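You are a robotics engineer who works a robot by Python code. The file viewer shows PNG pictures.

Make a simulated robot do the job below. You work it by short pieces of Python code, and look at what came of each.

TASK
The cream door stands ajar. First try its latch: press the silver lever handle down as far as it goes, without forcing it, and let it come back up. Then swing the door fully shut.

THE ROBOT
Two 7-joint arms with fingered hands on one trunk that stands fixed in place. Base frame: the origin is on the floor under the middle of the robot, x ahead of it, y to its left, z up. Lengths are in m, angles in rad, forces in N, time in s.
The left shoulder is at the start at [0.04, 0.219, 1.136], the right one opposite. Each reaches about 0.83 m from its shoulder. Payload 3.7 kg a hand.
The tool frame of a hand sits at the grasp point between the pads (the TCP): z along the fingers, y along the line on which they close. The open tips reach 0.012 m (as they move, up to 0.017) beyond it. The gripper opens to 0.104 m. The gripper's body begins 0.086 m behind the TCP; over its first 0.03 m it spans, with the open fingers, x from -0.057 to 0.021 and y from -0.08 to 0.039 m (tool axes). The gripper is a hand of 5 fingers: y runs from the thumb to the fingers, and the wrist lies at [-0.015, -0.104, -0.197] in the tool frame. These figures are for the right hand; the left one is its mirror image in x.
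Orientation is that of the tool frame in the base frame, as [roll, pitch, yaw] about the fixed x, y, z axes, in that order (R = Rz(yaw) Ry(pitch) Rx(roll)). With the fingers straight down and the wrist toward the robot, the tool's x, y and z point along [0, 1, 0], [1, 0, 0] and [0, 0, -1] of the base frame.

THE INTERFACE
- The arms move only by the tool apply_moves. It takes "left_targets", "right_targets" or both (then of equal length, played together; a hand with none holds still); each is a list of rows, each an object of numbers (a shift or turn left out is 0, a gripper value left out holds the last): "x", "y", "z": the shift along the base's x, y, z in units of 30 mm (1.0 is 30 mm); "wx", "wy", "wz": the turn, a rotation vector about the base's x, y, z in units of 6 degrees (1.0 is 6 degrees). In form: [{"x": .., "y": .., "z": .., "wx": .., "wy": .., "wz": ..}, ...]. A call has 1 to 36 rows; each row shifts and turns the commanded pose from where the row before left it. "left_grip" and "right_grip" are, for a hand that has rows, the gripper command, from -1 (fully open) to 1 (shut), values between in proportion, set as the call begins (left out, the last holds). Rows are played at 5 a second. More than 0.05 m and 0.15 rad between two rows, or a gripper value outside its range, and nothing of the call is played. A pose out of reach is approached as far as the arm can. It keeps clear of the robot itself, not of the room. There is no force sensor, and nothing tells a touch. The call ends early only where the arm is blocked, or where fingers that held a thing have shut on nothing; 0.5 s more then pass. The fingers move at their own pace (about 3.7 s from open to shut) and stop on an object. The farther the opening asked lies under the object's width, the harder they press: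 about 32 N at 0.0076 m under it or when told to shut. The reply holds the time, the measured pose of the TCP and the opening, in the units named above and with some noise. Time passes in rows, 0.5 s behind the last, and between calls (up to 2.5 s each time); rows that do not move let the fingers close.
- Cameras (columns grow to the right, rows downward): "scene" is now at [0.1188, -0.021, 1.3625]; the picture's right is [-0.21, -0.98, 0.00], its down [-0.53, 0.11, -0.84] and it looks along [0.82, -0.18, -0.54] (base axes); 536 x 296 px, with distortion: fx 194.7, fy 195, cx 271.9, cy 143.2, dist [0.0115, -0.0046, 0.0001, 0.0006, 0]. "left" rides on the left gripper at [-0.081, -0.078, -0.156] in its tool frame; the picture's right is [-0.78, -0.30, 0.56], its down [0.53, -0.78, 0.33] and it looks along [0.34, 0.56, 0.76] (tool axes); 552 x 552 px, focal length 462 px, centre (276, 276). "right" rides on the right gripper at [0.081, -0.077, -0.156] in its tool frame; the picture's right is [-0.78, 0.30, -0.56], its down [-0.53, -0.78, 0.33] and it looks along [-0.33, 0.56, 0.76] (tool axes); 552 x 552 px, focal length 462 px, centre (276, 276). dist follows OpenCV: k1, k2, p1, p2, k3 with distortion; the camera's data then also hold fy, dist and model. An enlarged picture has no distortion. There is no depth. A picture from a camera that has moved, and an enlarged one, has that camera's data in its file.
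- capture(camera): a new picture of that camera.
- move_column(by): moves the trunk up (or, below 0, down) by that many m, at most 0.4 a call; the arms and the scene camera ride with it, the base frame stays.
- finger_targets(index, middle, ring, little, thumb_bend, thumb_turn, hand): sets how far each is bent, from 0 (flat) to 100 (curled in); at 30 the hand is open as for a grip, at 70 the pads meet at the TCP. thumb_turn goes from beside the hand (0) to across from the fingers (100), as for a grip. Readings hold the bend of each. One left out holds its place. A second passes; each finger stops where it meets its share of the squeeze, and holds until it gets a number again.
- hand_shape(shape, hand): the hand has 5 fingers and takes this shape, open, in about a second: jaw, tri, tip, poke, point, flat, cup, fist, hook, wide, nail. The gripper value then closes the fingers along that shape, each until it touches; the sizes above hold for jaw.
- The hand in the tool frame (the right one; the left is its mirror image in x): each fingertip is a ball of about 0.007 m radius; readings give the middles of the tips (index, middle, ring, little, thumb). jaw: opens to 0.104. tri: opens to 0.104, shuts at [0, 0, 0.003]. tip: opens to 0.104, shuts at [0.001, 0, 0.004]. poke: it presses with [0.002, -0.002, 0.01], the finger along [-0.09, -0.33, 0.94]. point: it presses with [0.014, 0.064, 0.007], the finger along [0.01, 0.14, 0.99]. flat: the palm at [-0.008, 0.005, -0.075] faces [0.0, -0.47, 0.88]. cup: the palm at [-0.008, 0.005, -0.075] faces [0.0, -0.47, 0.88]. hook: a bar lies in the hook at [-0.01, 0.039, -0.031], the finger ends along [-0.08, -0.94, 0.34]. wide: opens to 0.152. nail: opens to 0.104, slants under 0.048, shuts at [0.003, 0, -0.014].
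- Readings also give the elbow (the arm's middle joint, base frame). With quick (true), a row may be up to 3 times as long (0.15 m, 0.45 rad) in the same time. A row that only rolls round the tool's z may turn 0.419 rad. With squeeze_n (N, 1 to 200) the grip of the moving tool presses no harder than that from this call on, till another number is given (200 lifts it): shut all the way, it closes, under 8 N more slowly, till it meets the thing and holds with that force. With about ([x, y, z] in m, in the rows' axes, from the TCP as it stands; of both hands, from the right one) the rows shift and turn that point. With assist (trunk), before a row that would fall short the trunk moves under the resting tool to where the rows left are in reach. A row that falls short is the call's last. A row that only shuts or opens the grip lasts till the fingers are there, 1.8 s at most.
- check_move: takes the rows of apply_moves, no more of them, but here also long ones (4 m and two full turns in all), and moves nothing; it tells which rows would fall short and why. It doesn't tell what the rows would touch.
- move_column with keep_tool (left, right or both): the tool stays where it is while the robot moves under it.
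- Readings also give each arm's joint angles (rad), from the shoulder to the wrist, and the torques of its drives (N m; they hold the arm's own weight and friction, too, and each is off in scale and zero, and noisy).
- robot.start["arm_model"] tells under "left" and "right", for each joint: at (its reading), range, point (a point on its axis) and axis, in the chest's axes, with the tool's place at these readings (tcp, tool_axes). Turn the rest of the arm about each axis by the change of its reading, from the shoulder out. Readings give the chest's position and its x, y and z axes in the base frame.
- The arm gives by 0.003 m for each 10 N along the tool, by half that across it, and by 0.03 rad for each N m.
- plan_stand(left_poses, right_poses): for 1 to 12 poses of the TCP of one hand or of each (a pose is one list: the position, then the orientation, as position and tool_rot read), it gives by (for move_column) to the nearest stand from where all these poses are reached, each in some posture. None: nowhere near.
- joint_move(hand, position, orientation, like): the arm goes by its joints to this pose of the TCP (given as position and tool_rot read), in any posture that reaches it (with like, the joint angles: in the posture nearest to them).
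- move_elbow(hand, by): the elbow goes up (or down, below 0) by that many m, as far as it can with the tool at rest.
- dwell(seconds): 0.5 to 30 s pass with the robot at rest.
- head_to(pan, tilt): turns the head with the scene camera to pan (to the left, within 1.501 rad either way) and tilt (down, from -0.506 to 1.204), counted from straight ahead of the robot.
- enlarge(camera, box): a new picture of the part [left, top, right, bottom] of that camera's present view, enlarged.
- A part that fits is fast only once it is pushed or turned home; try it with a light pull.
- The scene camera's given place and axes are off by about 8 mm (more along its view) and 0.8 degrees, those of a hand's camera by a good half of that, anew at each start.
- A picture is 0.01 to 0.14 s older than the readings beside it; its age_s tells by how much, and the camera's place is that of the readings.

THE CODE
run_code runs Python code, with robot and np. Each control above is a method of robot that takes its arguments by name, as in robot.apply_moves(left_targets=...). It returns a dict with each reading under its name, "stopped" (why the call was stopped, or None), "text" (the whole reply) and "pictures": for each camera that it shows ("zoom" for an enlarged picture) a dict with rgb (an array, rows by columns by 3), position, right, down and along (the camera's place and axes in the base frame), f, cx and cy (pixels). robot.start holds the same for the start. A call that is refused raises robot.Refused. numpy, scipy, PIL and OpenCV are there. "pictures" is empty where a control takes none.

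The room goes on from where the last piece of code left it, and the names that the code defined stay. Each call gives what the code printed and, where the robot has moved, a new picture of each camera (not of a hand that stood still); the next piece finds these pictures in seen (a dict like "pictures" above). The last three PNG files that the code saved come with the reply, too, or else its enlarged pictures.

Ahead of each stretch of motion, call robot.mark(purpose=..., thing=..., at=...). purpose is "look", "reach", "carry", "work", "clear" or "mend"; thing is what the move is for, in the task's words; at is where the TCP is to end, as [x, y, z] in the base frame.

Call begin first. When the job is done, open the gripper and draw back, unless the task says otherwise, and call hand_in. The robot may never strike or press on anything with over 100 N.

Request:
begin()

```text
The code runs in /workdir/runs/start0.
t: 0.0
left_position: [0.4367, 0.1692, 1.2321]
left_tool_rot: [-3.139, 0.002, 1.572]
left_finger_gap: 0.1035
left_shape: jaw
left_bend: [30.0, 30.0, 30.0, 30.0, 30.0, 97.0]
left_fingertips: [[-0.0061, 0.0577, 0.0029], [0.0115, 0.0592, 0.0039], [0.0271, 0.0602, 0.0003], [0.0429, 0.0564, -0.0194], [-0.0002, -0.0585, 0.002]]
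left_joint angles: [2.103, 0.726, -1.22, 1.782, 1.545, -1.857, 1.038]
left_joint torques: [11.62, -3.2, 6.5, -2.63, -0.74, 0.4, 0.07]
left_elbow: [0.2509, 0.4171, 1.2673]
right_position: [0.5475, -0.215, 1.2145]
right_tool_rot: [3.141, 0.001, 1.573]
right_finger_gap: 0.1037
right_shape: jaw
right_bend: [30.0, 30.0, 30.0, 30.0, 30.0, 97.0]
right_fingertips: [[0.0062, 0.0577, 0.0025], [-0.0112, 0.0587, 0.0036], [-0.0276, 0.0583, 0.0006], [-0.0428, 0.0573, -0.0193], [0.0002, -0.0594, 0.0025]]
right_joint angles: [1.906, 0.656, -1.138, 1.435, -1.852, 1.766, -2.445]
right_joint torques: [15.81, -1.83, 5.94, -0.07, -0.52, -0.34, 0.09]
right_elbow: [0.287, -0.3981, 1.2319]
trunk travel left (down, up): [-0.374, 0.098]
chest position: [0.0028, -0.0011, 1.1356]
chest axes: [[1.0, -0.0002, -0.0022], [0.0002, 1.0, 0.0001], [0.0022, -0.0001, 1.0]]
head pan, tilt: [-0.215, 0.569]
at 0 s; pictures: scene, right, left
```

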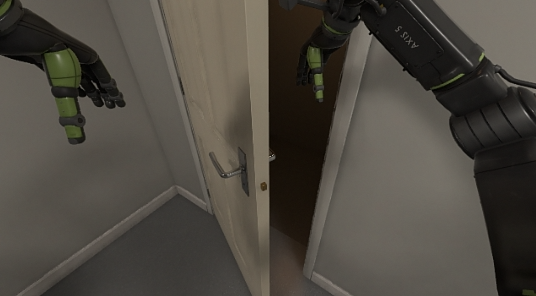

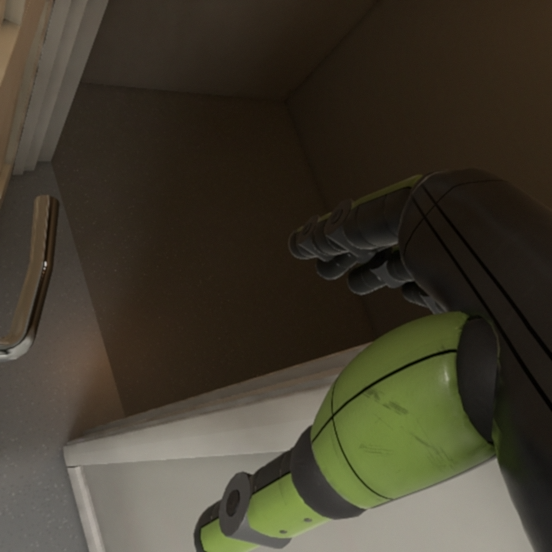

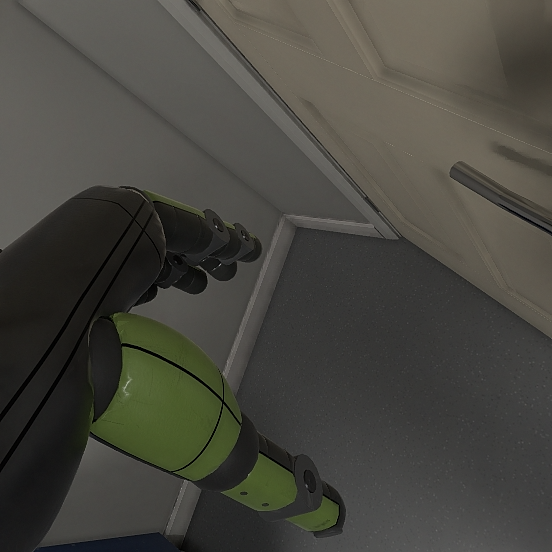

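```python
import json
from PIL import Image
s=robot.start
for k,v in s.items():
    if k not in('pictures','text'): print(k,v)
for c,p in s['pictures'].items():
    print(c,{k:v for k,v in p.items() if k!='rgb'})
z=robot.enlarge(camera='scene',box=[190,120,300,210]); z1=z['pictures']['zoom']
print({k:v for k,v in z1.items() if k!='rgb'}, z1['rgb'].shape)
z=robot.enlarge(camera='scene',box=[130,0,400,296]); z2=z['pictures']['zoom']
print({k:v for k,v in z2.items() if k!='rgb'}, z2['rgb'].shape)
```

```text
stopped None
t 0.0
left_position [0.4367, 0.1692, 1.2321]
left_tool_rot [-3.139, 0.002, 1.572]
left_finger_gap 0.1035
left_shape jaw
left_bend [30.0, 30.0, 30.0, 30.0, 30.0, 97.0]
left_fingertips [[-0.0061, 0.0577, 0.0029], [0.0115, 0.0592, 0.0039], [0.0271, 0.0602, 0.0003], [0.0429, 0.0564, -0.0194], [-0.0002, -0.0585, 0.002]]
left_joint angles [2.103, 0.726, -1.22, 1.782, 1.545, -1.857, 1.038]
left_joint torques [11.62, -3.2, 6.5, -2.63, -0.74, 0.4, 0.07]
left_elbow [0.2509, 0.4171, 1.2673]
right_position [0.5475, -0.215, 1.2145]
right_tool_rot [3.141, 0.001, 1.573]
right_finger_gap 0.1037
right_shape jaw
right_bend [30.0, 30.0, 30.0, 30.0, 30.0, 97.0]
right_fingertips [[0.0062, 0.0577, 0.0025], [-0.0112, 0.0587, 0.0036], [-0.0276, 0.0583, 0.0006], [-0.0428, 0.0573, -0.0193], [0.0002, -0.0594, 0.0025]]
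right_joint angles [1.906, 0.656, -1.138, 1.435, -1.852, 1.766, -2.445]
right_joint torques [15.81, -1.83, 5.94, -0.07, -0.52, -0.34, 0.09]
right_elbow [0.287, -0.3981, 1.2319]
trunk travel left (down, up) [-0.374, 0.098]
chest position [0.0028, -0.0011, 1.1356]
chest axes [[1.0, -0.0002, -0.0022], [0.0002, 1.0, 0.0001], [0.0022, -0.0001, 1.0]]
head pan, tilt [-0.215, 0.569]
arm_model {'left': {'at': [2.10399, 0.72641, -1.22016, 1.78216, 1.54392, -1.85668, 1.0383], 'range': [[-1.15192, 2.96706], [-0.40143, 2.56563], [-2.56563, 2.56563], [0.03491, 2.51327], [-2.86234, 2.86234], [-2.00713, 2.00713], [-3.00197, 3.00197]], 'point': [[0.0375, 0.1507, 0.0007], [0.0375, 0.2192, 0.0007], [0.0987, 0.2824, 0.0369], [0.2487, 0.4159, 0.1339], [0.2833, 0.3486, 0.1926], [0.3268, 0.1842, 0.2962], [0.36, 0.1842, 0.2524]], 'axis': [[0.0, -1.0, 0.0001], [-0.5101, 0.0001, 0.8601], [-0.6429, -0.6643, -0.3813], [0.6753, -0.2568, -0.6914], [-0.2185, 0.8257, -0.5201], [-0.686, -0.509, -0.52], [-0.6043, 0.0004, 0.7968]], 'slides': [False, False, False, False, False, False, False], 'tcp': [0.4318, 0.169, 0.0993], 'tool_axes': [[-0.0009, 1.0, -0.0012], [1.0, 0.0009, 0.0031], [0.0031, -0.0012, -1.0]]}, 'right': {'at': [1.90677, 0.65712, -1.13778, 1.43396, -1.85145, 1.76645, -2.44521], 'range': [[-1.15192, 2.96706], [-0.40143, 2.56563], [-2.56563, 2.56563], [0.03491, 2.51327], [-2.86234, 2.86234], [-2.00713, 2.00713], [-3.00197, 3.00197]], 'point': [[0.0375, -0.1505, 0.0007], [0.0375, -0.2191, 0.0007], [0.1086, -0.2772, 0.0257], [0.2821, -0.3984, 0.0956], [0.3411, -0.3536, 0.1564], [0.4371, -0.2284, 0.2779], [0.4703, -0.2284, 0.2341]], 'axis': [[0.0, -1.0, 0.0001], [0.3317, -0.0001, -0.9434], [0.7469, -0.6108, 0.2627], [-0.5429, -0.3321, 0.7713], [0.4821, 0.6288, 0.6101], [-0.5104, 0.7676, -0.3878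], [0.6048, -0.0002, -0.7964]], 'slides': [False, False, False, False, False, False, False], 'tcp': [0.5422, -0.2134, 0.081], 'tool_axes': [[0.0006, 1.0, 0.0002], [1.0, -0.0006, 0.0037], [0.0037, 0.0002, -1.0]]}}
scene {'position': array([ 0.1188, -0.021 ,  1.3625]), 'right': array([-2.130e-01, -9.771e-01,  4.000e-04]), 'down': array([-0.5282,  0.1148, -0.8413]), 'along': array([ 0.822 , -0.1794, -0.5405]), 'f': 194.7, 'cx': 271.9, 'cy': 143.2, 'fy': 195.0, 'dist': array([ 0.0115, -0.0046,  0.0001,  0.0006,  0.    ]), 'model': 'radial', 'age_s': 0.12}
right {'position': array([ 0.4704, -0.1319,  1.3698]), 'right': array([ 0.2973, -0.7777,  0.5538]), 'down': array([-0.7785, -0.5333, -0.331 ]), 'along': array([ 0.5528, -0.3327, -0.764 ]), 'f': 461.7, 'cx': 276.0, 'cy': 276.0, 'age_s': 0.124}
left {'position': array([0.3588, 0.0878, 1.3898]), 'right': array([-0.2956, -0.7769, -0.5559]), 'down': array([-0.7776,  0.5337, -0.3322]), 'along': array([ 0.5548,  0.3341, -0.7619]), 'f': 461.7, 'cx': 276.0, 'cy': 276.0, 'age_s': 0.111}
{'position': array([ 0.1188, -0.021 ,  1.3625]), 'right': array([-2.130e-01, -9.771e-01,  4.000e-04]), 'down': array([-0.5282,  0.1148, -0.8413]), 'along': array([ 0.822 , -0.1794, -0.5405]), 'f': 636.7, 'cx': 355.8, 'cy': 75.7, 'age_s': 0.12} (294, 536, 3)
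{'position': array([ 0.1188, -0.021 ,  1.3625]), 'right': array([-2.130e-01, -9.771e-01,  4.000e-04]), 'down': array([-0.5282,  0.1148, -0.8413]), 'along': array([ 0.822 , -0.1794, -0.5405]), 'f': 194.4, 'cx': 274.8, 'cy': 142.0, 'age_s': 0.12} (294, 536, 3)
at 0 s; pictures: 002_zoom.png, 003_zoom.png
```

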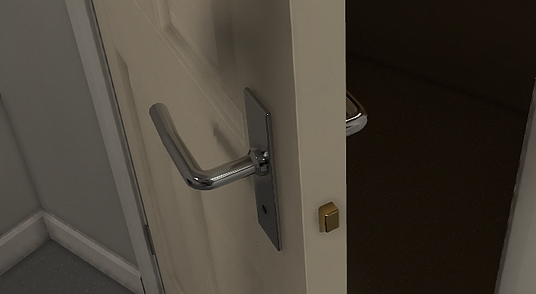

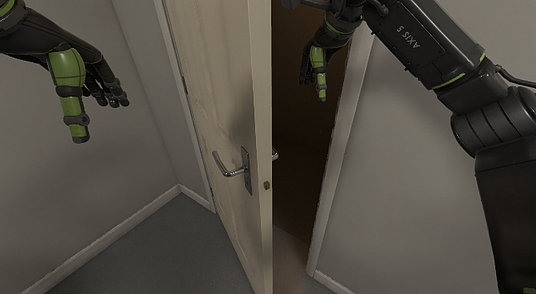

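```python
def zm(cam,box):
    z=robot.enlarge(camera=cam,box=box)['pictures']['zoom']
    print(cam,box,{k:v for k,v in z.items() if k in('f','cx','cy')}, z['rgb'].shape)
    return z
za=zm('scene',[195,135,285,195])
zb=zm('left',[420,130,552,262])
zc=zm('right',[0,180,190,370])
```

```text
scene [195, 135, 285, 195] {'f': 954.6, 'cx': 424.2, 'cy': 40.3} (294, 536, 3)
left [420, 130, 552, 262] {'f': 1930.9, 'cx': -602.2, 'cy': 610.5} (552, 552, 3)
right [0, 180, 190, 370] {'f': 1341.5, 'cx': 801.9, 'cy': 278.9} (552, 552, 3)
at 0 s; pictures: 004_zoom.png, 005_zoom.png, 006_zoom.png
```

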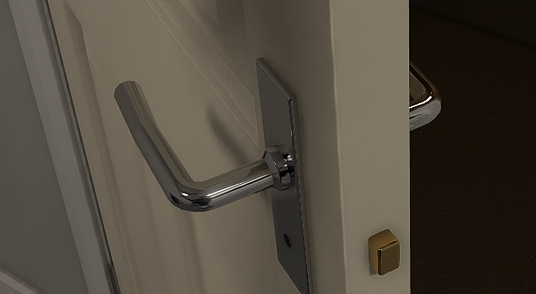

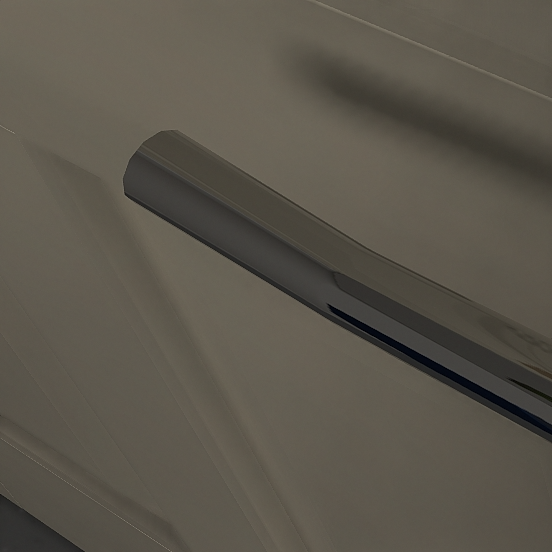

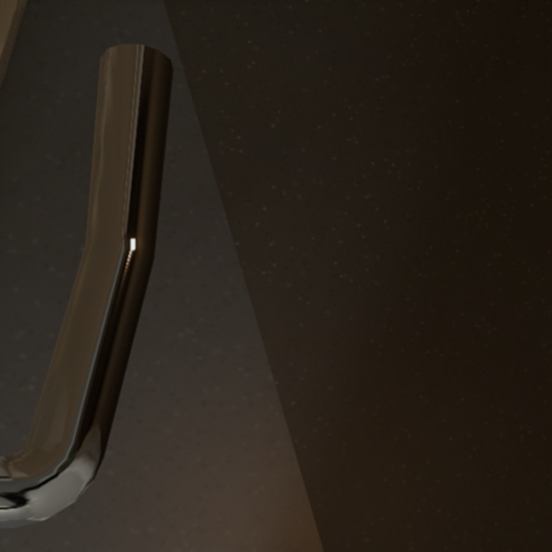

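```python
zd=zm('scene',[160,170,260,225])
ze=zm('scene',[270,240,370,295])
zf=zm('left',[270,150,420,300])
```

```text
scene [160, 170, 260, 225] {'f': 1042.3, 'cx': 598.8, 'cy': -143.0} (294, 536, 3)
scene [270, 240, 370, 295] {'f': 1047.1, 'cx': 10.7, 'cy': -517.1} (294, 536, 3)
left [270, 150, 420, 300] {'f': 1699.2, 'cx': 22.1, 'cy': 463.7} (552, 552, 3)
at 0 s; pictures: 007_zoom.png, 008_zoom.png, 009_zoom.png
```

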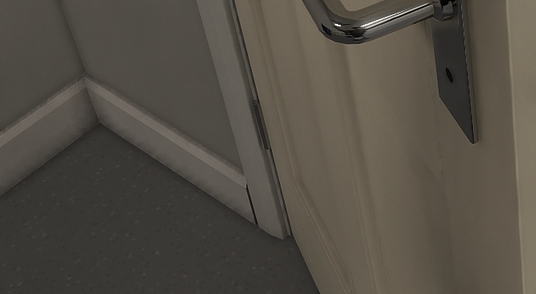

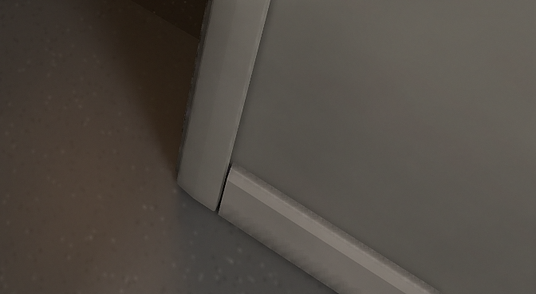

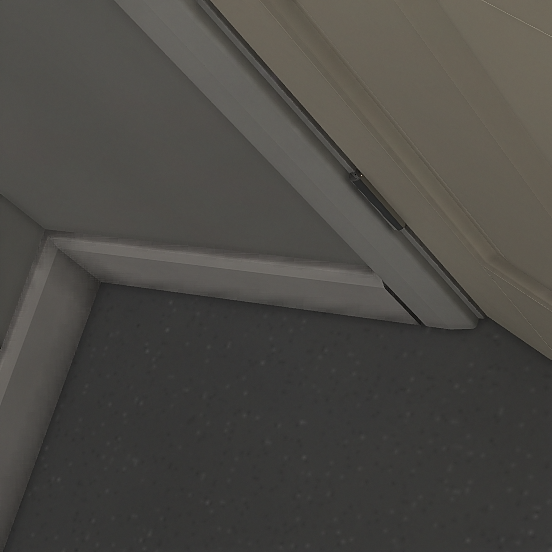

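```python
np.set_printoptions(precision=4,suppress=True)
def ray(p,u,v):
    d=p['along']+p['right']*(u-p['cx'])/p['f']+p['down']*(v-p['cy'])/p.get('fy',p['f'])
    return np.array(p['position']),d/np.linalg.norm(d)
def onz(p,u,v,z=0):
    o,d=ray(p,u,v); return o+d*(z-o[2])/d[2]
def tri(*obs):
    A=np.zeros((3,3));b=np.zeros(3);rs=[ray(*o) for o in obs]
    for o,d in rs:
        M=np.eye(3)-np.outer(d,d);A+=M;b+=M@o
    x=np.linalg.solve(A,b)
    return x,[float(np.linalg.norm(np.cross(x-o,d))) for o,d in rs]
def proj(p,x):
    d=np.array(x)-p['position'];z=d@p['along']
    return np.array([p['cx']+p['f']*(d@p['right'])/z,p['cy']+p.get('fy',p['f'])*(d@p['down'])/z])
P0=robot.start['pictures']
print('lever tip',tri((za,126,90),(zb,148,163)))
print('hinge top',tri((zd,256,100),(zf,357,177)))
print('hinge bot',tri((zd,267,149),(zf,401,227)))
print('corner floor',tri((zd,100,123),(zf,100,282)), onz(zd,100,123),onz(zf,100,282))
print('casing outer floor',tri((zd,256,225),(zf,424,326)), onz(zd,256,225),onz(zf,424,326))
print('casing inner floor',tri((zd,283,239),(zf,476,328)), onz(zd,283,239),onz(zf,476,328))
print('latch side casing', onz(ze,178,184),onz(ze,216,211),onz(ze,335,293), onz(P0['right'],65,446), onz(P0['right'],66,465),onz(P0['right'],90,551))
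print('door bottom', onz(zf,485,318,0.008),onz(zf,551,360,.008),onz(P0['left'],551,338,0.008),onz(zd,318,293,.008), onz(z2,250,293,.008))
for zz in (1.0,1.03,1.05):
  print(zz,'lever',onz(za,126,90,zz),onz(za,152,143,zz),onz(za,187,201,zz),onz(za,280,168,zz),'| L',onz(zb,148,163,zz),onz(zb,345,285,zz),onz(zb,551,392,zz),'| R',onz(zc,137,50,zz),onz(zc,120,250,zz),onz(zc,60,480,zz))
```

```text
lever tip (array([0.6031, 0.0524, 1.0342]), [0.0007790137765498872, 0.0007790137765499399])
hinge top (array([1.1135, 0.1972, 0.4094]), [7.525992916085677e-05, 7.525992916093272e-05])
hinge bot (array([1.1285, 0.2006, 0.3067]), [0.0013657024128837833, 0.0013657024128836553])
corner floor (array([1.3922, 0.4893, 0.1444]), [0.0018605042556878297, 0.0018605042556878704]) [1.5422 0.5517 0.    ] [1.513 0.534 0.   ]
casing outer floor (array([1.1455, 0.243 , 0.1445]), [0.0014960698284392678, 0.0014960698284393857]) [1.2664 0.2758 0.    ] [ 1.2376  0.2596 -0.    ]
casing inner floor (array([1.124 , 0.2082, 0.1316]), [0.0010348428165229788, 0.0010348428165230636]) [1.2309 0.2337 0.    ] [1.2047 0.2198 0.    ]
latch side casing [ 0.6549 -0.3403  0.    ] [ 0.6187 -0.3735  0.    ] [ 0.5161 -0.4707  0.    ] [ 0.6271 -0.3407  0.    ] [ 0.5881 -0.3666  0.    ] [ 0.4349 -0.5218  0.    ]
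door bottom [1.2036 0.2076 0.008 ] [1.1296 0.178  0.008 ] [0.692  0.0186 0.008 ] [1.118  0.1791 0.008 ] [0.6167 0.018  0.008 ]
1.0 lever [0.6529 0.0608 1.    ] [0.5932 0.0431 1.    ] [0.5364 0.023  1.    ] [ 0.5537 -0.0301  1.    ] | L [0.6271 0.0482 1.    ] [0.5742 0.0332 1.    ] [0.5309 0.0176 1.    ] | R [ 0.6731 -0.0778  1.    ] [ 0.6194 -0.1055  1.    ] [ 0.5601 -0.1261  1.    ]
1.03 lever [0.6087 0.054  1.03  ] [0.5539 0.0378 1.03  ] [0.5019 0.0193 1.03  ] [ 0.5177 -0.0294  1.03  ] | L [0.6065 0.0513 1.03  ] [0.5577 0.0374 1.03  ] [0.5176 0.023  1.03  ] | R [ 0.6567 -0.0822  1.03  ] [ 0.6073 -0.1077  1.03  ] [ 0.5528 -0.1266  1.03  ]
1.05 lever [0.5792 0.0495 1.05  ] [0.5277 0.0342 1.05  ] [0.4788 0.0169 1.05  ] [ 0.4937 -0.0289  1.05  ] | L [0.5927 0.0533 1.05  ] [0.5466 0.0402 1.05  ] [0.5088 0.0266 1.05  ] | R [ 0.6457 -0.0851  1.05  ] [ 0.5993 -0.1091  1.05  ] [ 0.548  -0.1269  1.05  ]
at 0 s; pictures: none, as the robot has not moved
```

```python
zg=zm('scene',[50,85,160,150])
zh=zm('scene',[270,55,360,110])
zi=zm('left',[130,170,280,320])
from scipy.spatial.transform import Rotation as Rot
def Rof(rpy): return Rot.from_euler('xyz',rpy).as_matrix()
for h,zz in(('left',zg),('right',zh),('left',zi)):
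    R=Rof(s[h+'_tool_rot']);p=np.array(s[h+'_position'])
    print(h,[proj(zz,p+R@np.array(t)).round(1).tolist() for t in s[h+'_fingertips']])
r=robot.capture(camera='scene'); print([k for k in r]); print(r['text'])
```

```text
scene [50, 85, 160, 150] {'f': 882.8, 'cx': 1021.5, 'cy': 262.6} (294, 536, 3)
scene [270, 55, 360, 110] {'f': 1042.3, 'cx': 37.9, 'cy': 470.5} (294, 536, 3)
left [130, 170, 280, 320] {'f': 1699.2, 'cx': 537.3, 'cy': 390.1} (552, 552, 3)
left [[361.6, 97.7], [314.3, 102.4], [266.4, 96.1], [188.3, 53.1], [173.0, 248.7]]
right [[199.3, 163.0], [231.6, 162.5], [263.4, 154.6], [298.0, 112.5], [313.0, 245.3]]
left [[466.6, 300.0], [369.0, 366.2], [266.4, 413.0], [82.3, 451.3], [749.8, 1255.7]]
['stopped', 'text', 'taken', 'pictures']
taken
at 0 s; pictures: 010_zoom.png, 011_zoom.png, 012_zoom.png
```

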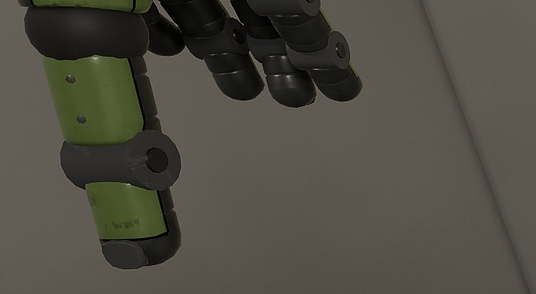

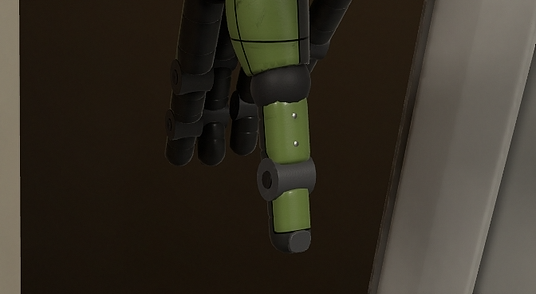

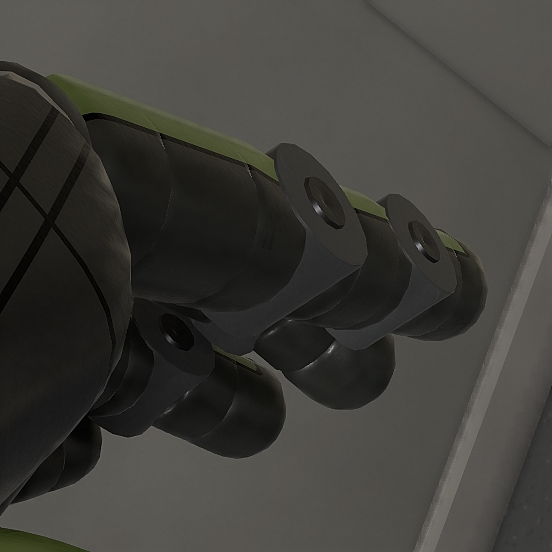

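```python
from scipy.optimize import least_squares
zj=zm('right',[270,190,420,340])
h='right';R=Rof(s[h+'_tool_rot']);p=np.array(s[h+'_position'])
print([proj(zj,p+R@np.array(t)).round(1).tolist() for t in s[h+'_fingertips']])
zk=zm('right',[0,80,130,210])
zl=zm('scene',[235,160,305,200])
```

```text
right [270, 190, 420, 340] {'f': 1699.2, 'cx': 22.1, 'cy': 316.5} (552, 552, 3)
[[117.7, 225.9], [213.4, 294.6], [316.4, 354.0], [504.8, 373.3], [-166.9, 1206.4]]
right [0, 80, 130, 210] {'f': 1960.7, 'cx': 1171.9, 'cy': 832.2} (552, 552, 3)
scene [235, 160, 305, 200] {'f': 1432.8, 'cx': 281.8, 'cy': -123.7} (294, 536, 3)
at 0 s; pictures: 014_zoom.png, 015_zoom.png, 016_zoom.png
```

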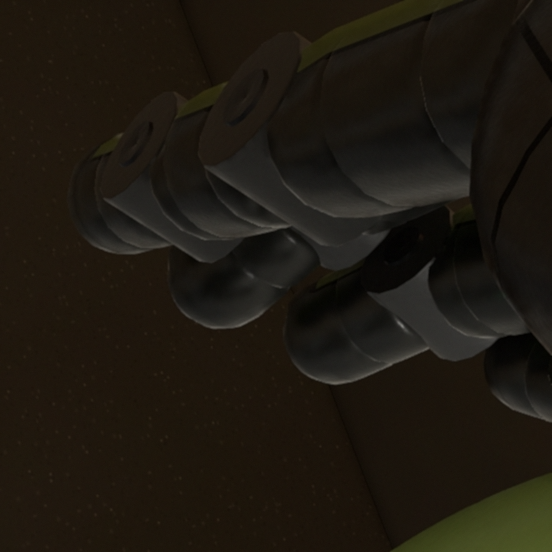

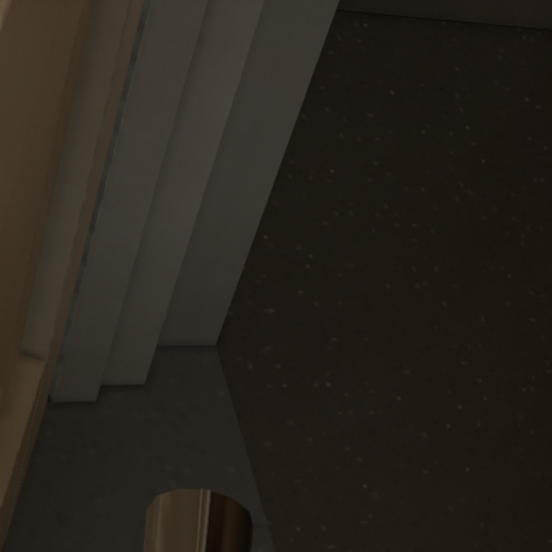

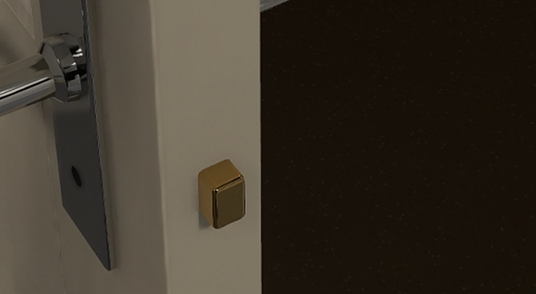

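```python
def adj(p,x):
    R=Rot.from_rotvec(x[3:6]).as_matrix();q=dict(p)
    q['position']=np.array(p['position'])+x[:3]
    for k in('right','down','along'): q[k]=R@p[k]
    return q
def tipsW(r,h):
    R=Rof(r[h+'_tool_rot']);p=np.array(r[h+'_position'])
    return [p+R@np.array(t) for t in r[h+'_fingertips']]
TL,TR=tipsW(s,'left'),tipsW(s,'right')
known=[(0,zg,TL[i],uv) for i,uv in enumerate([(340,84),(292,87),(240,80),(163,38),(143,238)])]+\
 [(0,zh,TR[i],uv) for i,uv in zip((0,1,2,4),[(180,152),(211,152),(244,143),(292,235)])]+\
 [(1,zi,TL[i],uv) for i,uv in enumerate([(442,295),(348,362),(243,413),(60,447)])]+\
 [(2,zj,TR[i],uv) for i,uv in enumerate([(118,203),(220,277),(335,335),(528,372)])]
pts={'tip':[(0,za,126,90),(1,zb,148,163)],'ht':[(0,zd,256,100),(1,zf,357,177)],'hb':[(0,zd,267,149),(1,zf,401,227)],
 'f1':[(0,zd,100,123),(1,zf,100,282)],'f2':[(0,zd,256,225),(1,zf,424,326)],'f3':[(0,zd,283,239),(1,zf,476,328)],
 'f4':[(0,ze,178,184),(2,P0['right'],64,446)],'f5':[(0,ze,216,211),(2,P0['right'],66,466)]}
names=list(pts)
x0=np.concatenate([np.zeros(18)]+[tri(*[o[1:] for o in pts[n]])[0] for n in names])
vert=[(0,zl,(259,0),(262,293)),(0,zl,(149,0),(167,293)),(1,zf,(115,0),(424,326)),(0,zd,(197,0),(256,225)),(2,zk,(338,0),(217,345)),(0,ze,(270,0),(216,211))]
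def res(x):
    C=x[:18].reshape(3,6);r=[]
    r+=list(C[0]/([.006]*3+[.012]*3))+list(C[1]/([.0035]*3+[.007]*3))+list(C[2]/([.0035]*3+[.007]*3))
    for c,p,X,uv in known:
        q=adj(p,C[c]);d=np.linalg.norm(X-q['position'])
        r+=list((proj(q,X)-uv)/p['f']*d/0.0018)
    for i,n in enumerate(names):
        X=x[18+3*i:21+3*i]
        for c,p,u,v in pts[n]: r+=list((proj(adj(p,C[c]),X)-(u,v))/p['f']/0.003)
        if n[0]=='f': r.append(X[2]/0.003)
    for c,p,a,b in vert:
        q=adj(p,C[c]);d1=ray(q,*a)[1];d2=ray(q,*b)[1];r.append(np.cross(d1,d2)[2]/0.002)
    return np.array(r)
sol=least_squares(res,x0);C=sol.x[:18].reshape(3,6);print(C,sol.cost);print(sol.fun.round(1))
for i,n in enumerate(names):print(n,sol.x[18+3*i:21+3*i])
cov=np.linalg.inv(sol.jac.T@sol.jac);print(np.sqrt(np.diag(cov))[18:21])
A=lambda p,c:adj(p,C[c])
zz=sol.x[20]
print('lever',onz(A(za,0),126,90,zz),onz(A(za,0),152,143,zz),onz(A(za,0),187,201,zz),onz(A(za,0),280,168,zz),'| L',onz(A(zb,1),148,163,zz),onz(A(zb,1),345,285,zz),onz(A(zb,1),551,392,zz),'| R',onz(A(zc,2),137,50,zz),onz(A(zc,2),120,250,zz),onz(A(zc,2),60,480,zz))
print('door bottom', onz(A(zf,1),485,318,0.008),onz(A(zf,1),551,360,.008),onz(A(P0['left'],1),551,338,0.008),onz(A(zd,0),318,293,.008), onz(A(z2,0),250,293,.008))
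print('jamb hinge side',onz(A(zk,2),52,402),onz(A(zk,2),97,402),onz(A(zk,2),145,384),onz(A(zk,2),217,345))
print('wall', onz(A(ze,0),335,293),onz(A(P0['right'],2),90,551))
```

```text
[[-0.0026 -0.0052  0.0008 -0.0035  0.0132 -0.0052]
 [-0.001  -0.0018 -0.0013 -0.002   0.0014 -0.0003]
 [-0.0003 -0.0005 -0.0052 -0.009  -0.004   0.0011]] 8.2323430824633
[-0.4 -0.9  0.1 -0.3  1.1 -0.4 -0.3 -0.5 -0.4 -0.3  0.2 -0.  -0.1 -0.1
 -1.5 -1.3 -0.6  0.2 -0.4  0.1 -0.4  0.5  0.6  0.7 -0.2  0.2  0.5 -0.6
  0.1 -0.4  0.5 -0.5  0.2 -0.2 -0.3 -0.3  0.2  0.2 -0.   0.1  0.2 -0.2
 -0.   0.1  0.5  0.4  0.1  0.2 -0.7  0.5 -0.7 -0.8 -0.2  0.1  0.1 -0.1
 -0.2  0.1  0.1 -0.2  0.1 -0.1 -0.1  0.1 -0.1 -0.2  0.2  0.1 -0.   0.2
  0.1 -0.2  0.   0.   0.1 -0.  -0.   0.1 -0.  -0.2 -0.1  0.1  0.2 -0.
 -0.5  0.7  0.8 -0.2  0.2 -0.6 -0.4 -0.   0.6 -0.7  0.1]
tip [0.6141 0.0472 1.0153]
ht [1.185  0.2028 0.3113]
hb [1.203  0.2066 0.196 ]
f1 [ 1.5056  0.5271 -0.0001]
f2 [1.2335 0.2555 0.0001]
f3 [ 1.1998  0.2151 -0.    ]
f4 [ 0.6309 -0.3512 -0.    ]
f5 [ 0.5926 -0.382   0.0005]
[0.0048 0.0015 0.0048]
lever [0.6145 0.0469 1.0153] [0.5593 0.0307 1.0153] [0.5065 0.0121 1.0153] [ 0.5225 -0.0381  1.0153] | L [0.6139 0.0473 1.0153] [0.5634 0.033  1.0153] [0.5219 0.018  1.0153] | R [ 0.6631 -0.0841  1.0153] [ 0.6124 -0.1104  1.0153] [ 0.5563 -0.13    1.0153]
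door bottom [1.1989 0.2025 0.008 ] [1.1253 0.1731 0.008 ] [0.6886 0.0141 0.008 ] [1.0891 0.1622 0.008 ] [0.5942 0.0054 0.008 ]
jamb hinge side [1.2254 0.1657 0.    ] [1.2445 0.1453 0.    ] [1.2778 0.1305 0.    ] [1.3387 0.1127 0.    ]
wall [ 0.4923 -0.4818  0.    ] [ 0.4406 -0.534   0.    ]
at 0 s; pictures: none, as the robot has not moved
```

```python
RL=Rof(s['left_tool_rot']);pL=np.array(s['left_position'])
def toolpt(u,v,x):
    o,d=ray(A(zi,1),u,v);o=RL.T@(o-pL);d=RL.T@d
    return o+d*(x-o[0])/d[0]
for x in(-0.014,-0.017,-0.02): print(x,'PIP',toolpt(322,203,x),'DIP',toolpt(423,240,x))
print('ring DIP',toolpt(175,330,0.019))
up=np.array([0,0,1.])
a0=np.radians(20.3);e=np.array([np.cos(a0),np.sin(a0),0]);n=np.array([-e[1],e[0],0])
H=np.array([1.2,0.206,0])
def Rtool(pitch):
    z=-n*np.cos(pitch)-up*np.sin(pitch);return np.column_stack([e,np.cross(z,e),z])
def rows_from(poses,p0,R0):
    rows=[]
    for p,R in poses:
        d=(p-p0)/0.03;w=np.degrees(Rot.from_matrix(R@R0.T).as_rotvec())/6
        rows.append(dict(x=float(d[0]),y=float(d[1]),z=float(d[2]),wx=float(w[0]),wy=float(w[1]),wz=float(w[2])));p0,R0=p,R
    return rows
def ease(N): 
    t=np.arange(1,N+1)/N;return t*t*(3-2*t)
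def line(p0,R0,p1,R1,N):
    w=Rot.from_matrix(R1@R0.T).as_rotvec()
    return [(p0+(p1-p0)*t,Rot.from_rotvec(w*t).as_matrix()@R0) for t in ease(N)]
def turn(p,R,c,ax,a):
    Q=Rot.from_rotvec(ax*a).as_matrix();return c+Q@(p-c),Q@R
S=0.477*e-0.165*n+1.015*up
Rg=Rtool(np.radians(20))
pg=S+0.07*e-Rg@np.array([0,0.042,-0.02])
print('pg',pg)
ppre=pg+0.07*n+0.012*up
poses=[(ppre,Rg),(pg,Rg)]+[turn(pg,Rg,S,n,np.radians(a)) for a in(15,30,45,55,30,0)]
pp=pg-0.025*n+0.025*up
poses+=[(pp,Rg)]+[turn(pp,Rg,H,up,np.radians(a)) for a in(6,12,18,24,27)]
print(robot.check_move(left_targets=rows_from(poses,pL,RL))['text'])
RR=Rof(s['right_tool_rot']);pR=np.array(s['right_position'])
print(robot.check_move(right_targets=rows_from([(np.array([0.36,-0.29,1.14]),RR)],pR,RR))['text'])
print(robot.check_move(right_targets=rows_from([(np.array([0.36,-0.26,1.0]),RR)],pR,RR)))
```

```text
-0.014 PIP [-0.014   0.047  -0.0343] DIP [-0.014   0.0529 -0.0136]
-0.017 PIP [-0.017   0.0416 -0.0395] DIP [-0.017   0.0471 -0.0197]
-0.02 PIP [-0.02    0.0361 -0.0448] DIP [-0.02    0.0414 -0.0259]
ring DIP [ 0.019   0.0586 -0.0214]
pg [0.5718 0.0309 0.9687]
left hand would fall short: row 13, 14 (row 13: the arm is stretched; short by 0.015 m and 0.017 rad; no clear posture reaches the last pose from here; with assist the robot looks for a place from which the rows are in reach)
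left fingertips at the last pose, as now bent (base frame): [[0.75, -0.272, 1.049], [0.762, -0.261, 1.049], [0.771, -0.246, 1.052], [0.768, -0.222, 1.055], [0.724, -0.24, 0.939]]
every row is in reach
right fingertips at the last pose, as now bent (base frame): [[0.417, -0.283, 1.138], [0.418, -0.3, 1.137], [0.418, -0.317, 1.141], [0.416, -0.332, 1.16], [0.3, -0.288, 1.139]]
{'stopped': None, 'text': 'every row is in reach\nright fingertips at the last pose, as now bent (base frame): [[0.417, -0.253, 0.998], [0.418, -0.27, 0.997], [0.418, -0.287, 1.001], [0.416, -0.302, 1.02], [0.3, -0.258, 0.999]]', 'every row is in reach': '', 'right fingertips at the last pose, as now bent (base frame)': [[0.417, -0.253, 0.998], [0.418, -0.27, 0.997], [0.418, -0.287, 1.001], [0.416, -0.302, 1.02], [0.3, -0.258, 0.999]], 'pictures': {}}
at 0 s; pictures: scene
```

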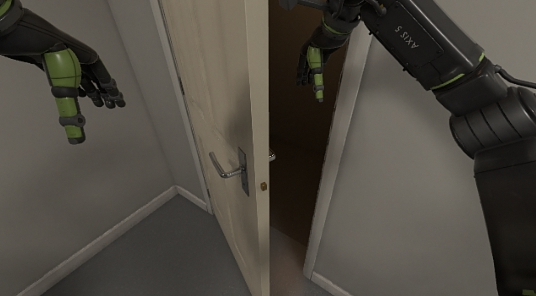

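```python
tipT=np.array([0.011,0.059,0.004])
for pit,sx,dz in((30,0.08,0.03),(35,0.08,0.03),(40,0.08,0.03),(45,0.08,0.03),(40,0.06,0.04)):
    Rp=Rtool(np.radians(pit))
    pp=S+sx*e-0.053*n+dz*up-Rp@tipT
    poses=[(pp+0.08*n,Rp),(pp,Rp)]+[turn(pp,Rp,H,up,np.radians(a)) for a in(12,20,23,24,25,26,27,28)]
    print(pit,sx,robot.check_move(left_targets=rows_from(poses,pL,RL))['text'].split('\n')[0])
```

```text
30 0.08 left hand would fall short: row 7, 8, 9, 10 (row 7: the arm would meet the robot's body; short by 0.009 m and 0.017 rad; no clear posture reaches the last pose from here; with assist the robot looks for a place from which the rows are in reach)
35 0.08 left hand would fall short: row 8, 9, 10 (row 8: joint 2 at its end (1 is at the shoulder); short by 0.01 m and 0.017 rad; no clear posture reaches the last pose from here; with assist the robot looks for a place from which the rows are in reach)
40 0.08 left hand would fall short: row 8, 9, 10 (row 8: the arm would meet the robot's body; short by 0.005 m and 0.0 rad; no clear posture reaches the last pose from here; with assist the robot looks for a place from which the rows are in reach)
45 0.08 left hand would fall short: row 8, 9, 10 (row 8: the arm is stretched; short by 0.009 m and 0.017 rad; no clear posture reaches the last pose from here; with assist the robot looks for a place from which the rows are in reach)
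40 0.06 left hand would fall short: row 9, 10 (row 9: the arm is stretched; short by 0.01 m and 0.017 rad; no clear posture reaches the last pose from here; with assist the robot looks for a place from which the rows are in reach)
at 0 s; pictures: scene
```

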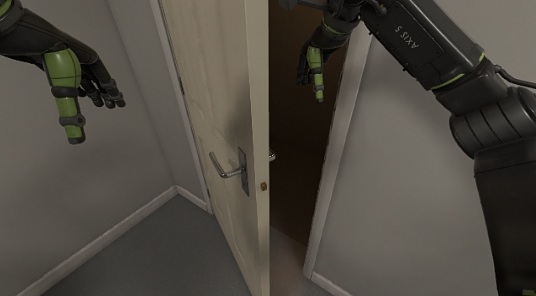

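```python
def Rt2(pit,yaw): return Rot.from_rotvec(up*np.radians(yaw)).as_matrix()@Rtool(np.radians(pit))
angs=(12,20,23,24,25,26,27,28,29,30,31)
import re
def maxang(pp,Rp,yaw_end=0):
    poses=[(pp+0.08*n,Rp),(pp,Rp)]
    for a in angs:
        p,R=turn(pp,Rp,H,up,np.radians(a));poses.append((p,R))
    t=robot.check_move(left_targets=rows_from(poses,pL,RL))['text'].split('\n')[0]
    m=re.search(r'\(row (\d+): ([^;]*); short by ([^;]*)',t)
    return (angs[int(m.group(1))-3],m.group(2),m.group(3)) if m else t
for pit in(25,35,45):
  for yaw in(0,10):
    for sx in(0.05,0.07):
        print('pinch',pit,yaw,sx,maxang(S+sx*e,Rt2(pit,yaw)))
for pit,yaw,sx,dz in((40,10,0.08,0.03),(40,15,0.08,0.03),(40,10,0.04,0.06),(40,10,0.04,0.12),(40,5,0.0,0.12),(40,5,-0.02,0.2)):
    Rp=Rt2(pit,yaw);print('tips',pit,yaw,sx,dz,maxang(S+sx*e-0.053*n+dz*up-Rp@tipT,Rp))
```

```text
pinch 25 0 0.05 (28, 'joint 2 at its end (1 is at the shoulder)', '0.007 m and 0.0 rad')
pinch 25 0 0.07 (28, 'joint 2 at its end (1 is at the shoulder)', '0.011 m and 0.017 rad')
pinch 25 10 0.05 (28, 'joint 2 at its end (1 is at the shoulder)', '0.005 m and 0.0 rad')
pinch 25 10 0.07 (28, 'joint 2 at its end (1 is at the shoulder)', '0.006 m and 0.0 rad')
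pinch 35 0 0.05 (29, 'joint 2 at its end (1 is at the shoulder)', '0.013 m and 0.017 rad')
pinch 35 0 0.07 (28, 'joint 2 at its end (1 is at the shoulder)', '0.006 m and 0.0 rad')
pinch 35 10 0.05 (29, 'joint 2 at its end (1 is at the shoulder)', '0.012 m and 0.017 rad')
pinch 35 10 0.07 (29, 'joint 2 at its end (1 is at the shoulder)', '0.012 m and 0.017 rad')
pinch 45 0 0.05 (28, 'the arm is stretched', '0.01 m and 0.017 rad')
pinch 45 0 0.07 (27, 'the arm is stretched', '0.009 m and 0.017 rad')
pinch 45 10 0.05 (28, 'joint 2 at its end (1 is at the shoulder)', '0.006 m and 0.0 rad')
pinch 45 10 0.07 (28, 'joint 2 at its end (1 is at the shoulder)', '0.006 m and 0.0 rad')
tips 40 10 0.08 0.03 (27, 'joint 2 at its end (1 is at the shoulder)', '0.006 m and 0.0 rad')
tips 40 15 0.08 0.03 (27, 'joint 2 at its end (1 is at the shoulder)', '0.01 m and 0.017 rad')
tips 40 10 0.04 0.06 (27, 'joint 2 at its end (1 is at the shoulder)', '0.005 m and 0.0 rad')
tips 40 10 0.04 0.12 (27, 'joint 2 at its end (1 is at the shoulder)', '0.003 m and 0.0 rad')
tips 40 5 0.0 0.12 (28, 'joint 2 at its end (1 is at the shoulder)', '0.014 m and 0.017 rad')
tips 40 5 -0.02 0.2 (25, 'the arm would meet the other arm', '0.003 m and 0.0 rad')
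at 0 s; pictures: scene
```

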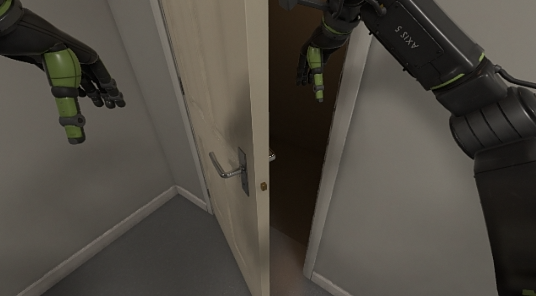

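```python
log=[s]
def show(r,h='left'):
    print('t',r['t'],'stopped',r['stopped'],r[h+'_position'],r[h+'_tool_rot'],'gap',r[h+'_finger_gap'],'bend',r[h+'_bend'],'\n q',r[h+'_joint angles'],'tau',r[h+'_joint torques'],'elbow',r[h+'_elbow'],'chest',r.get('chest position'))
pR1=np.array([0.36,-0.29,1.15])
robot.mark(purpose='clear',thing='cream door',at=pR1.tolist())
r=robot.apply_moves(right_targets=rows_from(line(pR,RR,pR1,RR,11),pR,RR));log.append(r);show(r,'right');show(r)
Rg=Rt2(30,3)
pg=S+0.065*e+Rg[:,2]*0.005
ppre=pg-0.06*Rg[:,2]
rows=rows_from(line(pL,RL,ppre,Rg,20),pL,RL)
print(robot.check_move(left_targets=rows)['text'])
if r['stopped'] is None:
    robot.mark(purpose='reach',thing='silver lever handle',at=pg.tolist())
    r=robot.apply_moves(left_targets=rows,left_grip=-0.1);log.append(r);show(r);print(r['text'])
    cmd=(ppre,Rg)
```

```text
t 3.2 stopped None [0.3591, -0.2892, 1.1489] [-3.14, -0.001, 1.571] gap 0.1037 bend [30.0, 30.0, 30.0, 30.0, 30.0, 97.0] 
 q [1.869, 1.267, -1.023, 2.206, -1.524, 1.806, -2.224] tau [8.31, -3.13, 5.43, -1.63, -0.42, -0.15, 0.03] elbow [0.1445, -0.5173, 1.1804] chest [0.0004, 0.0004, 1.136]
t 3.2 stopped None [0.4375, 0.1681, 1.2322] [-3.139, 0.0, 1.572] gap 0.1035 bend [30.0, 30.0, 30.0, 30.0, 30.0, 97.0] 
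 q [2.101, 0.724, -1.222, 1.775, 1.541, -1.855, 1.033] tau [11.67, -2.57, 6.25, -2.46, -0.68, 0.43, 0.11] elbow [0.2521, 0.4163, 1.2692] chest [0.0004, 0.0004, 1.136]
every row is in reach
left fingertips at the last pose, as now bent (base frame): [[0.553, 0.045, 1.093], [0.569, 0.051, 1.093], [0.583, 0.06, 1.096], [0.59, 0.083, 1.103], [0.535, 0.102, 0.992]]
t 8.2 stopped None [0.5455, 0.0768, 1.045] [2.096, -0.001, 0.405] gap 0.0566 bend [48.0, 48.0, 48.0, 48.0, 49.0, 100.0] 
 q [0.771, 0.728, -0.639, 1.655, 2.321, -0.627, -1.183] tau [13.58, 3.74, 7.19, 3.14, 0.5, 0.5, 0.1] elbow [0.2224, 0.4218, 0.9722] chest [0.0006, 0.0006, 1.1358]
t: 8.2
left_position: [0.5455, 0.0768, 1.045]
left_tool_rot: [2.096, -0.001, 0.405]
left_finger_gap: 0.0566
left_shape: jaw
left_bend: [48.0, 48.0, 48.0, 48.0, 49.0, 100.0]
left_fingertips: [[-0.006, 0.0364, 0.0044], [0.0112, 0.0365, 0.0034], [0.0268, 0.0357, 0.0], [0.042, 0.0377, -0.0123], [0.0008, -0.0352, 0.0031]]
left_joint angles: [0.771, 0.728, -0.639, 1.655, 2.321, -0.627, -1.183]
left_joint torques: [13.58, 3.74, 7.19, 3.14, 0.5, 0.5, 0.1]
left_elbow: [0.2224, 0.4218, 0.9722]
right_position: [0.3575, -0.2883, 1.1494]
right_tool_rot: [-3.14, -0.001, 1.571]
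right_finger_gap: 0.1037
right_shape: jaw
right_bend: [30.0, 30.0, 30.0, 30.0, 30.0, 97.0]
right_fingertips: [[0.0062, 0.0577, 0.0025], [-0.0112, 0.0587, 0.0036], [-0.0276, 0.0583, 0.0006], [-0.0428, 0.0573, -0.0193], [0.0002, -0.0594, 0.0025]]
right_joint angles: [1.873, 1.267, -1.019, 2.208, -1.52, 1.81, -2.224]
right_joint torques: [8.22, -2.45, 5.09, -1.58, -0.68, -0.23, 0.02]
right_elbow: [0.1445, -0.5173, 1.1804]
left joints allow a turn about the tool's z of: [2.443, -0.524]
trunk travel left (down, up): [-0.374, 0.098]
chest position: [0.0006, 0.0006, 1.1358]
chest axes: [[1.0, 0.0, -0.0014], [0.0, 1.0, 0.0005], [0.0014, -0.0005, 1.0]]
head pan, tilt: [-0.215, 0.569]
at 8 s; pictures: scene, right, left
```

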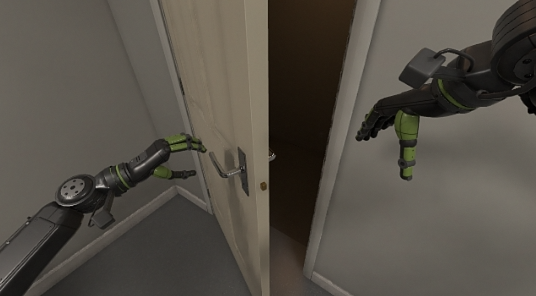

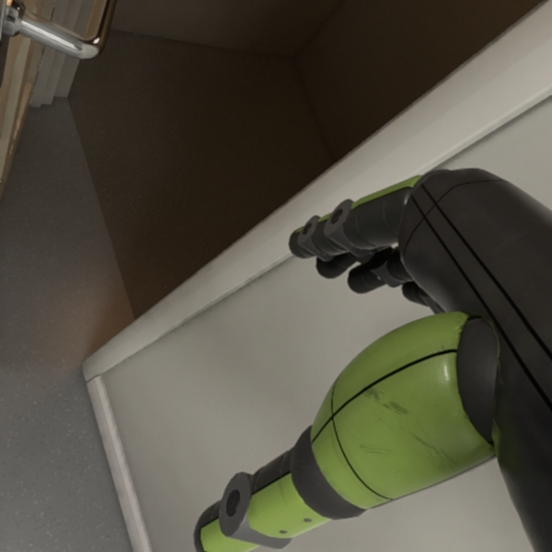

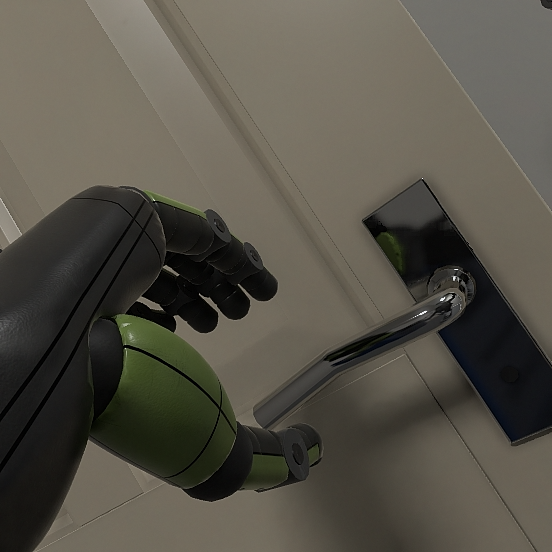

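```python
P1=dict(seen);r1=r
zm1=zm('left',[240,220,500,480])
zm2=zm('left',[350,170,552,372])
zm3=zm('scene',[150,120,290,200])
```

```text
left [240, 220, 500, 480] {'f': 980.3, 'cx': 76.4, 'cy': 118.9} (552, 552, 3)
left [350, 170, 552, 372] {'f': 1261.8, 'cx': -202.2, 'cy': 289.7} (552, 552, 3)
scene [150, 120, 290, 200] {'f': 715.7, 'cx': 458.2, 'cy': 85.1} (294, 536, 3)
at 8 s; pictures: 050_zoom.png, 051_zoom.png, 052_zoom.png
```

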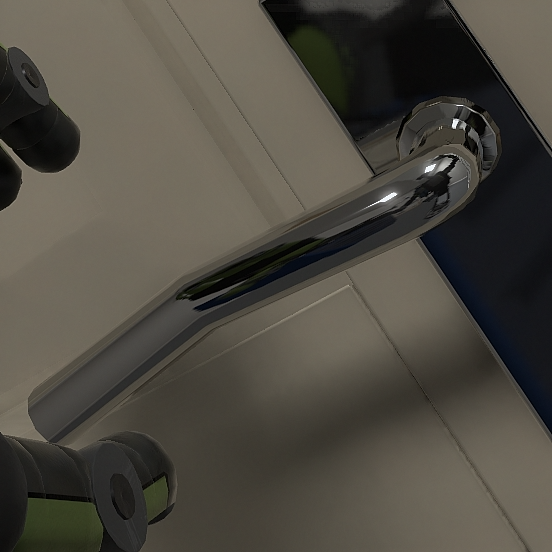

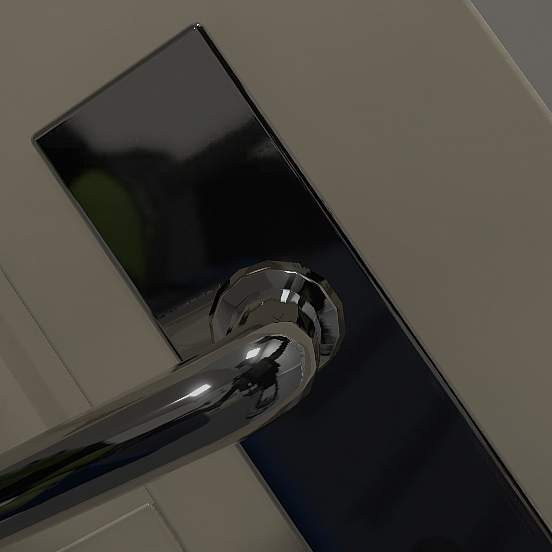

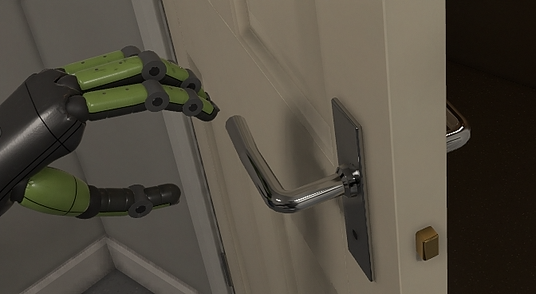

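```python
def adj(p,x):
    B=np.column_stack([p['right'],p['down'],p['along']])
    R=Rot.from_rotvec(B@x[3:6]).as_matrix();q=dict(p)
    q['position']=np.array(p['position'])+B@x[:3]
    for k in('right','down','along'): q[k]=R@p[k]
    return q
T1=tipsW(r1,'left')
known2=known+[(1,P1['left'],T1[0],(263,287)),(1,P1['left'],T1[1],(236,306)),(1,P1['left'],T1[2],(205,319)),(0,zm3,T1[0],(208,111)),(0,zm3,T1[4],(169,194))]
pts2=dict(pts)
pts2['tip']=pts['tip']+[(1,zm1,40,422)]
pts2['bend']=[(0,za,153,145),(1,zb,345,285),(1,zm1,197,303)]
pts2['p_tl']=[(0,za,257,59),(1,zm2,33,138)]
pts2['p_tr']=[(0,za,291,98),(1,zm2,197,25)]
pts2['p_bl']=[(0,zl,63,204),(1,P1['left'],512,445)]
pts2['key']=[(0,zl,76,176),(1,P1['left'],510,374)]
pts2['rose']=[(0,zl,68,64),(1,zm2,277,325)]
pts2['f4']=pts['f4']+[(2,P1['right'],82,363)]
pts2['f5']=pts['f5']+[(2,P1['right'],85,382)]
names=list(pts2)
def res(x):
    C=x[:18].reshape(3,6);r=[]
    r+=list(C[0]/([.005,.005,.008]+[.012]*3))+list(C[1]/([.0035]*3+[.007]*3))+list(C[2]/([.0035]*3+[.007]*3))
    for c,p,X,uv in known2:
        q=adj(p,C[c]);d=np.linalg.norm(X-q['position'])
        r+=list((proj(q,X)-uv)/p['f']*d/0.0018)
    for i,nm in enumerate(names):
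        X=x[18+3*i:21+3*i]
        for c,p,u,v in pts2[nm]: r+=list((proj(adj(p,C[c]),X)-(u,v))/p['f']/0.0035)
        if nm[0]=='f': r.append(X[2]/0.003)
    for c,p,a,b in vert:
        q=adj(p,C[c]);d1=ray(q,*a)[1];d2=ray(q,*b)[1];r.append(np.cross(d1,d2)[2]/0.002)
    return np.array(r)
x0=np.concatenate([np.zeros(18)]+[tri(*[o[1:] for o in pts2[nm]])[0] for nm in names])
sol=least_squares(res,x0);C=sol.x[:18].reshape(3,6);print(C,sol.cost);print(sol.fun.round(1))
X={nm:sol.x[18+3*i:21+3*i] for i,nm in enumerate(names)}
for nm in names:print(nm,X[nm],'e,n',round(X[nm]@e,4),round(X[nm]@n,4))
def onplane(p,u,v,nn,c):
    o,d=ray(p,u,v);return o+d*(c-o@nn)/(d@nn)
for uv in((197,303),(290,248),(385,208)):
    q=onplane(A(zm1,1),*uv,n,X['bend']@n);print(q,q@e)
print('dia',57/zm1['f']*np.linalg.norm(X['bend']-zm1['position']))
print('elbow',onz(A(za,0),187,201,X['rose'][2]), onz(A(zb,1),551,392,X['rose'][2]))
```

```text
[[ 0.0035  0.0011 -0.001  -0.0095  0.0102 -0.    ]
 [ 0.0028  0.0014 -0.0025  0.0031  0.0017  0.0007]
 [-0.0024  0.0024  0.0042  0.0019  0.0079 -0.0048]] 18.353985317792777
[ 0.7  0.2 -0.1 -0.8  0.9 -0.   0.8  0.4 -0.7  0.4  0.2  0.1 -0.7  0.7
  1.2  0.3  1.1 -0.7 -0.3  0.3 -0.3  0.8  0.6  1.  -0.3  0.5  0.7 -0.4
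  0.4 -0.3  0.8 -0.4  0.4 -0.1  0.2 -0.4  0.1  0.  -0.1 -0.   0.2 -0.4
  0.2 -0.1  0.5  0.4  0.1  0.2 -0.7  0.5 -0.7 -0.8 -0.4 -0.3 -1.  -0.4
 -0.4  0.4 -0.6 -0.  -0.1 -0.4  0.   0.1 -0.5 -0.1  0.3 -0.1 -0.2  0.1
  0.1 -0.2  0.1 -0.  -0.   0.1 -0.1 -0.   0.1 -0.1 -0.   0.3  0.3 -0.4
 -0.1  0.   0.1  0.2 -0.2 -0.1  0.  -0.3  0.   0.4 -0.5 -0.3  0.8  0.1
 -0.4  0.8  1.  -0.7 -0.3  0.4  0.2 -1.7 -2.9  1.   0.3  0.7  0.6  0.1
  0.1 -0.1 -0.  -0.  -0.   0.   0.   0.1  0.5 -0.2 -0.1  0.   0.1 -0.1
 -0.   0.1  0.4 -0.2 -0.1 -0.5 -0.4 -0.1  0.5 -0.7  0.2]
tip [0.6129 0.0468 1.0176] e,n 0.591 -0.1687
ht [1.1811 0.1996 0.321 ] e,n 1.177 -0.2225
hb [1.1989 0.2033 0.2069] e,n 1.195 -0.2252
f1 [ 1.5129  0.5253 -0.    ] e,n 1.6012 -0.0322
f2 [1.2387 0.2537 0.0001] e,n 1.2498 -0.1918
f3 [1.2048 0.2133 0.0001] e,n 1.204 -0.218
f4 [ 0.6339 -0.3502  0.0003] e,n 0.4731 -0.5484
f5 [ 0.5952 -0.3813  0.0006] e,n 0.4259 -0.5641
bend [0.5567 0.0324 1.0243] e,n 0.5334 -0.1627
p_tl [ 0.5363 -0.0318  1.0802] e,n 0.4919 -0.2159
p_tr [ 0.4992 -0.0454  1.0799] e,n 0.4524 -0.2158
p_bl [ 0.5369 -0.0316  0.9318] e,n 0.4926 -0.2159
key [ 0.5171 -0.0372  0.9668] e,n 0.472 -0.2143
rose [ 0.518  -0.0385  1.021 ] e,n 0.4724 -0.2159
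[0.5569 0.0325 1.025 ] 0.5335621168189391
[0.5324 0.0234 1.0253] 0.5075049665282845
[0.5114 0.0156 1.0227] 0.48502587331908564
dia 0.013529292856902263
elbow [0.5016 0.0122 1.021 ] [0.5186 0.0179 1.021 ]
at 8 s; pictures: none, as the robot has not moved
```

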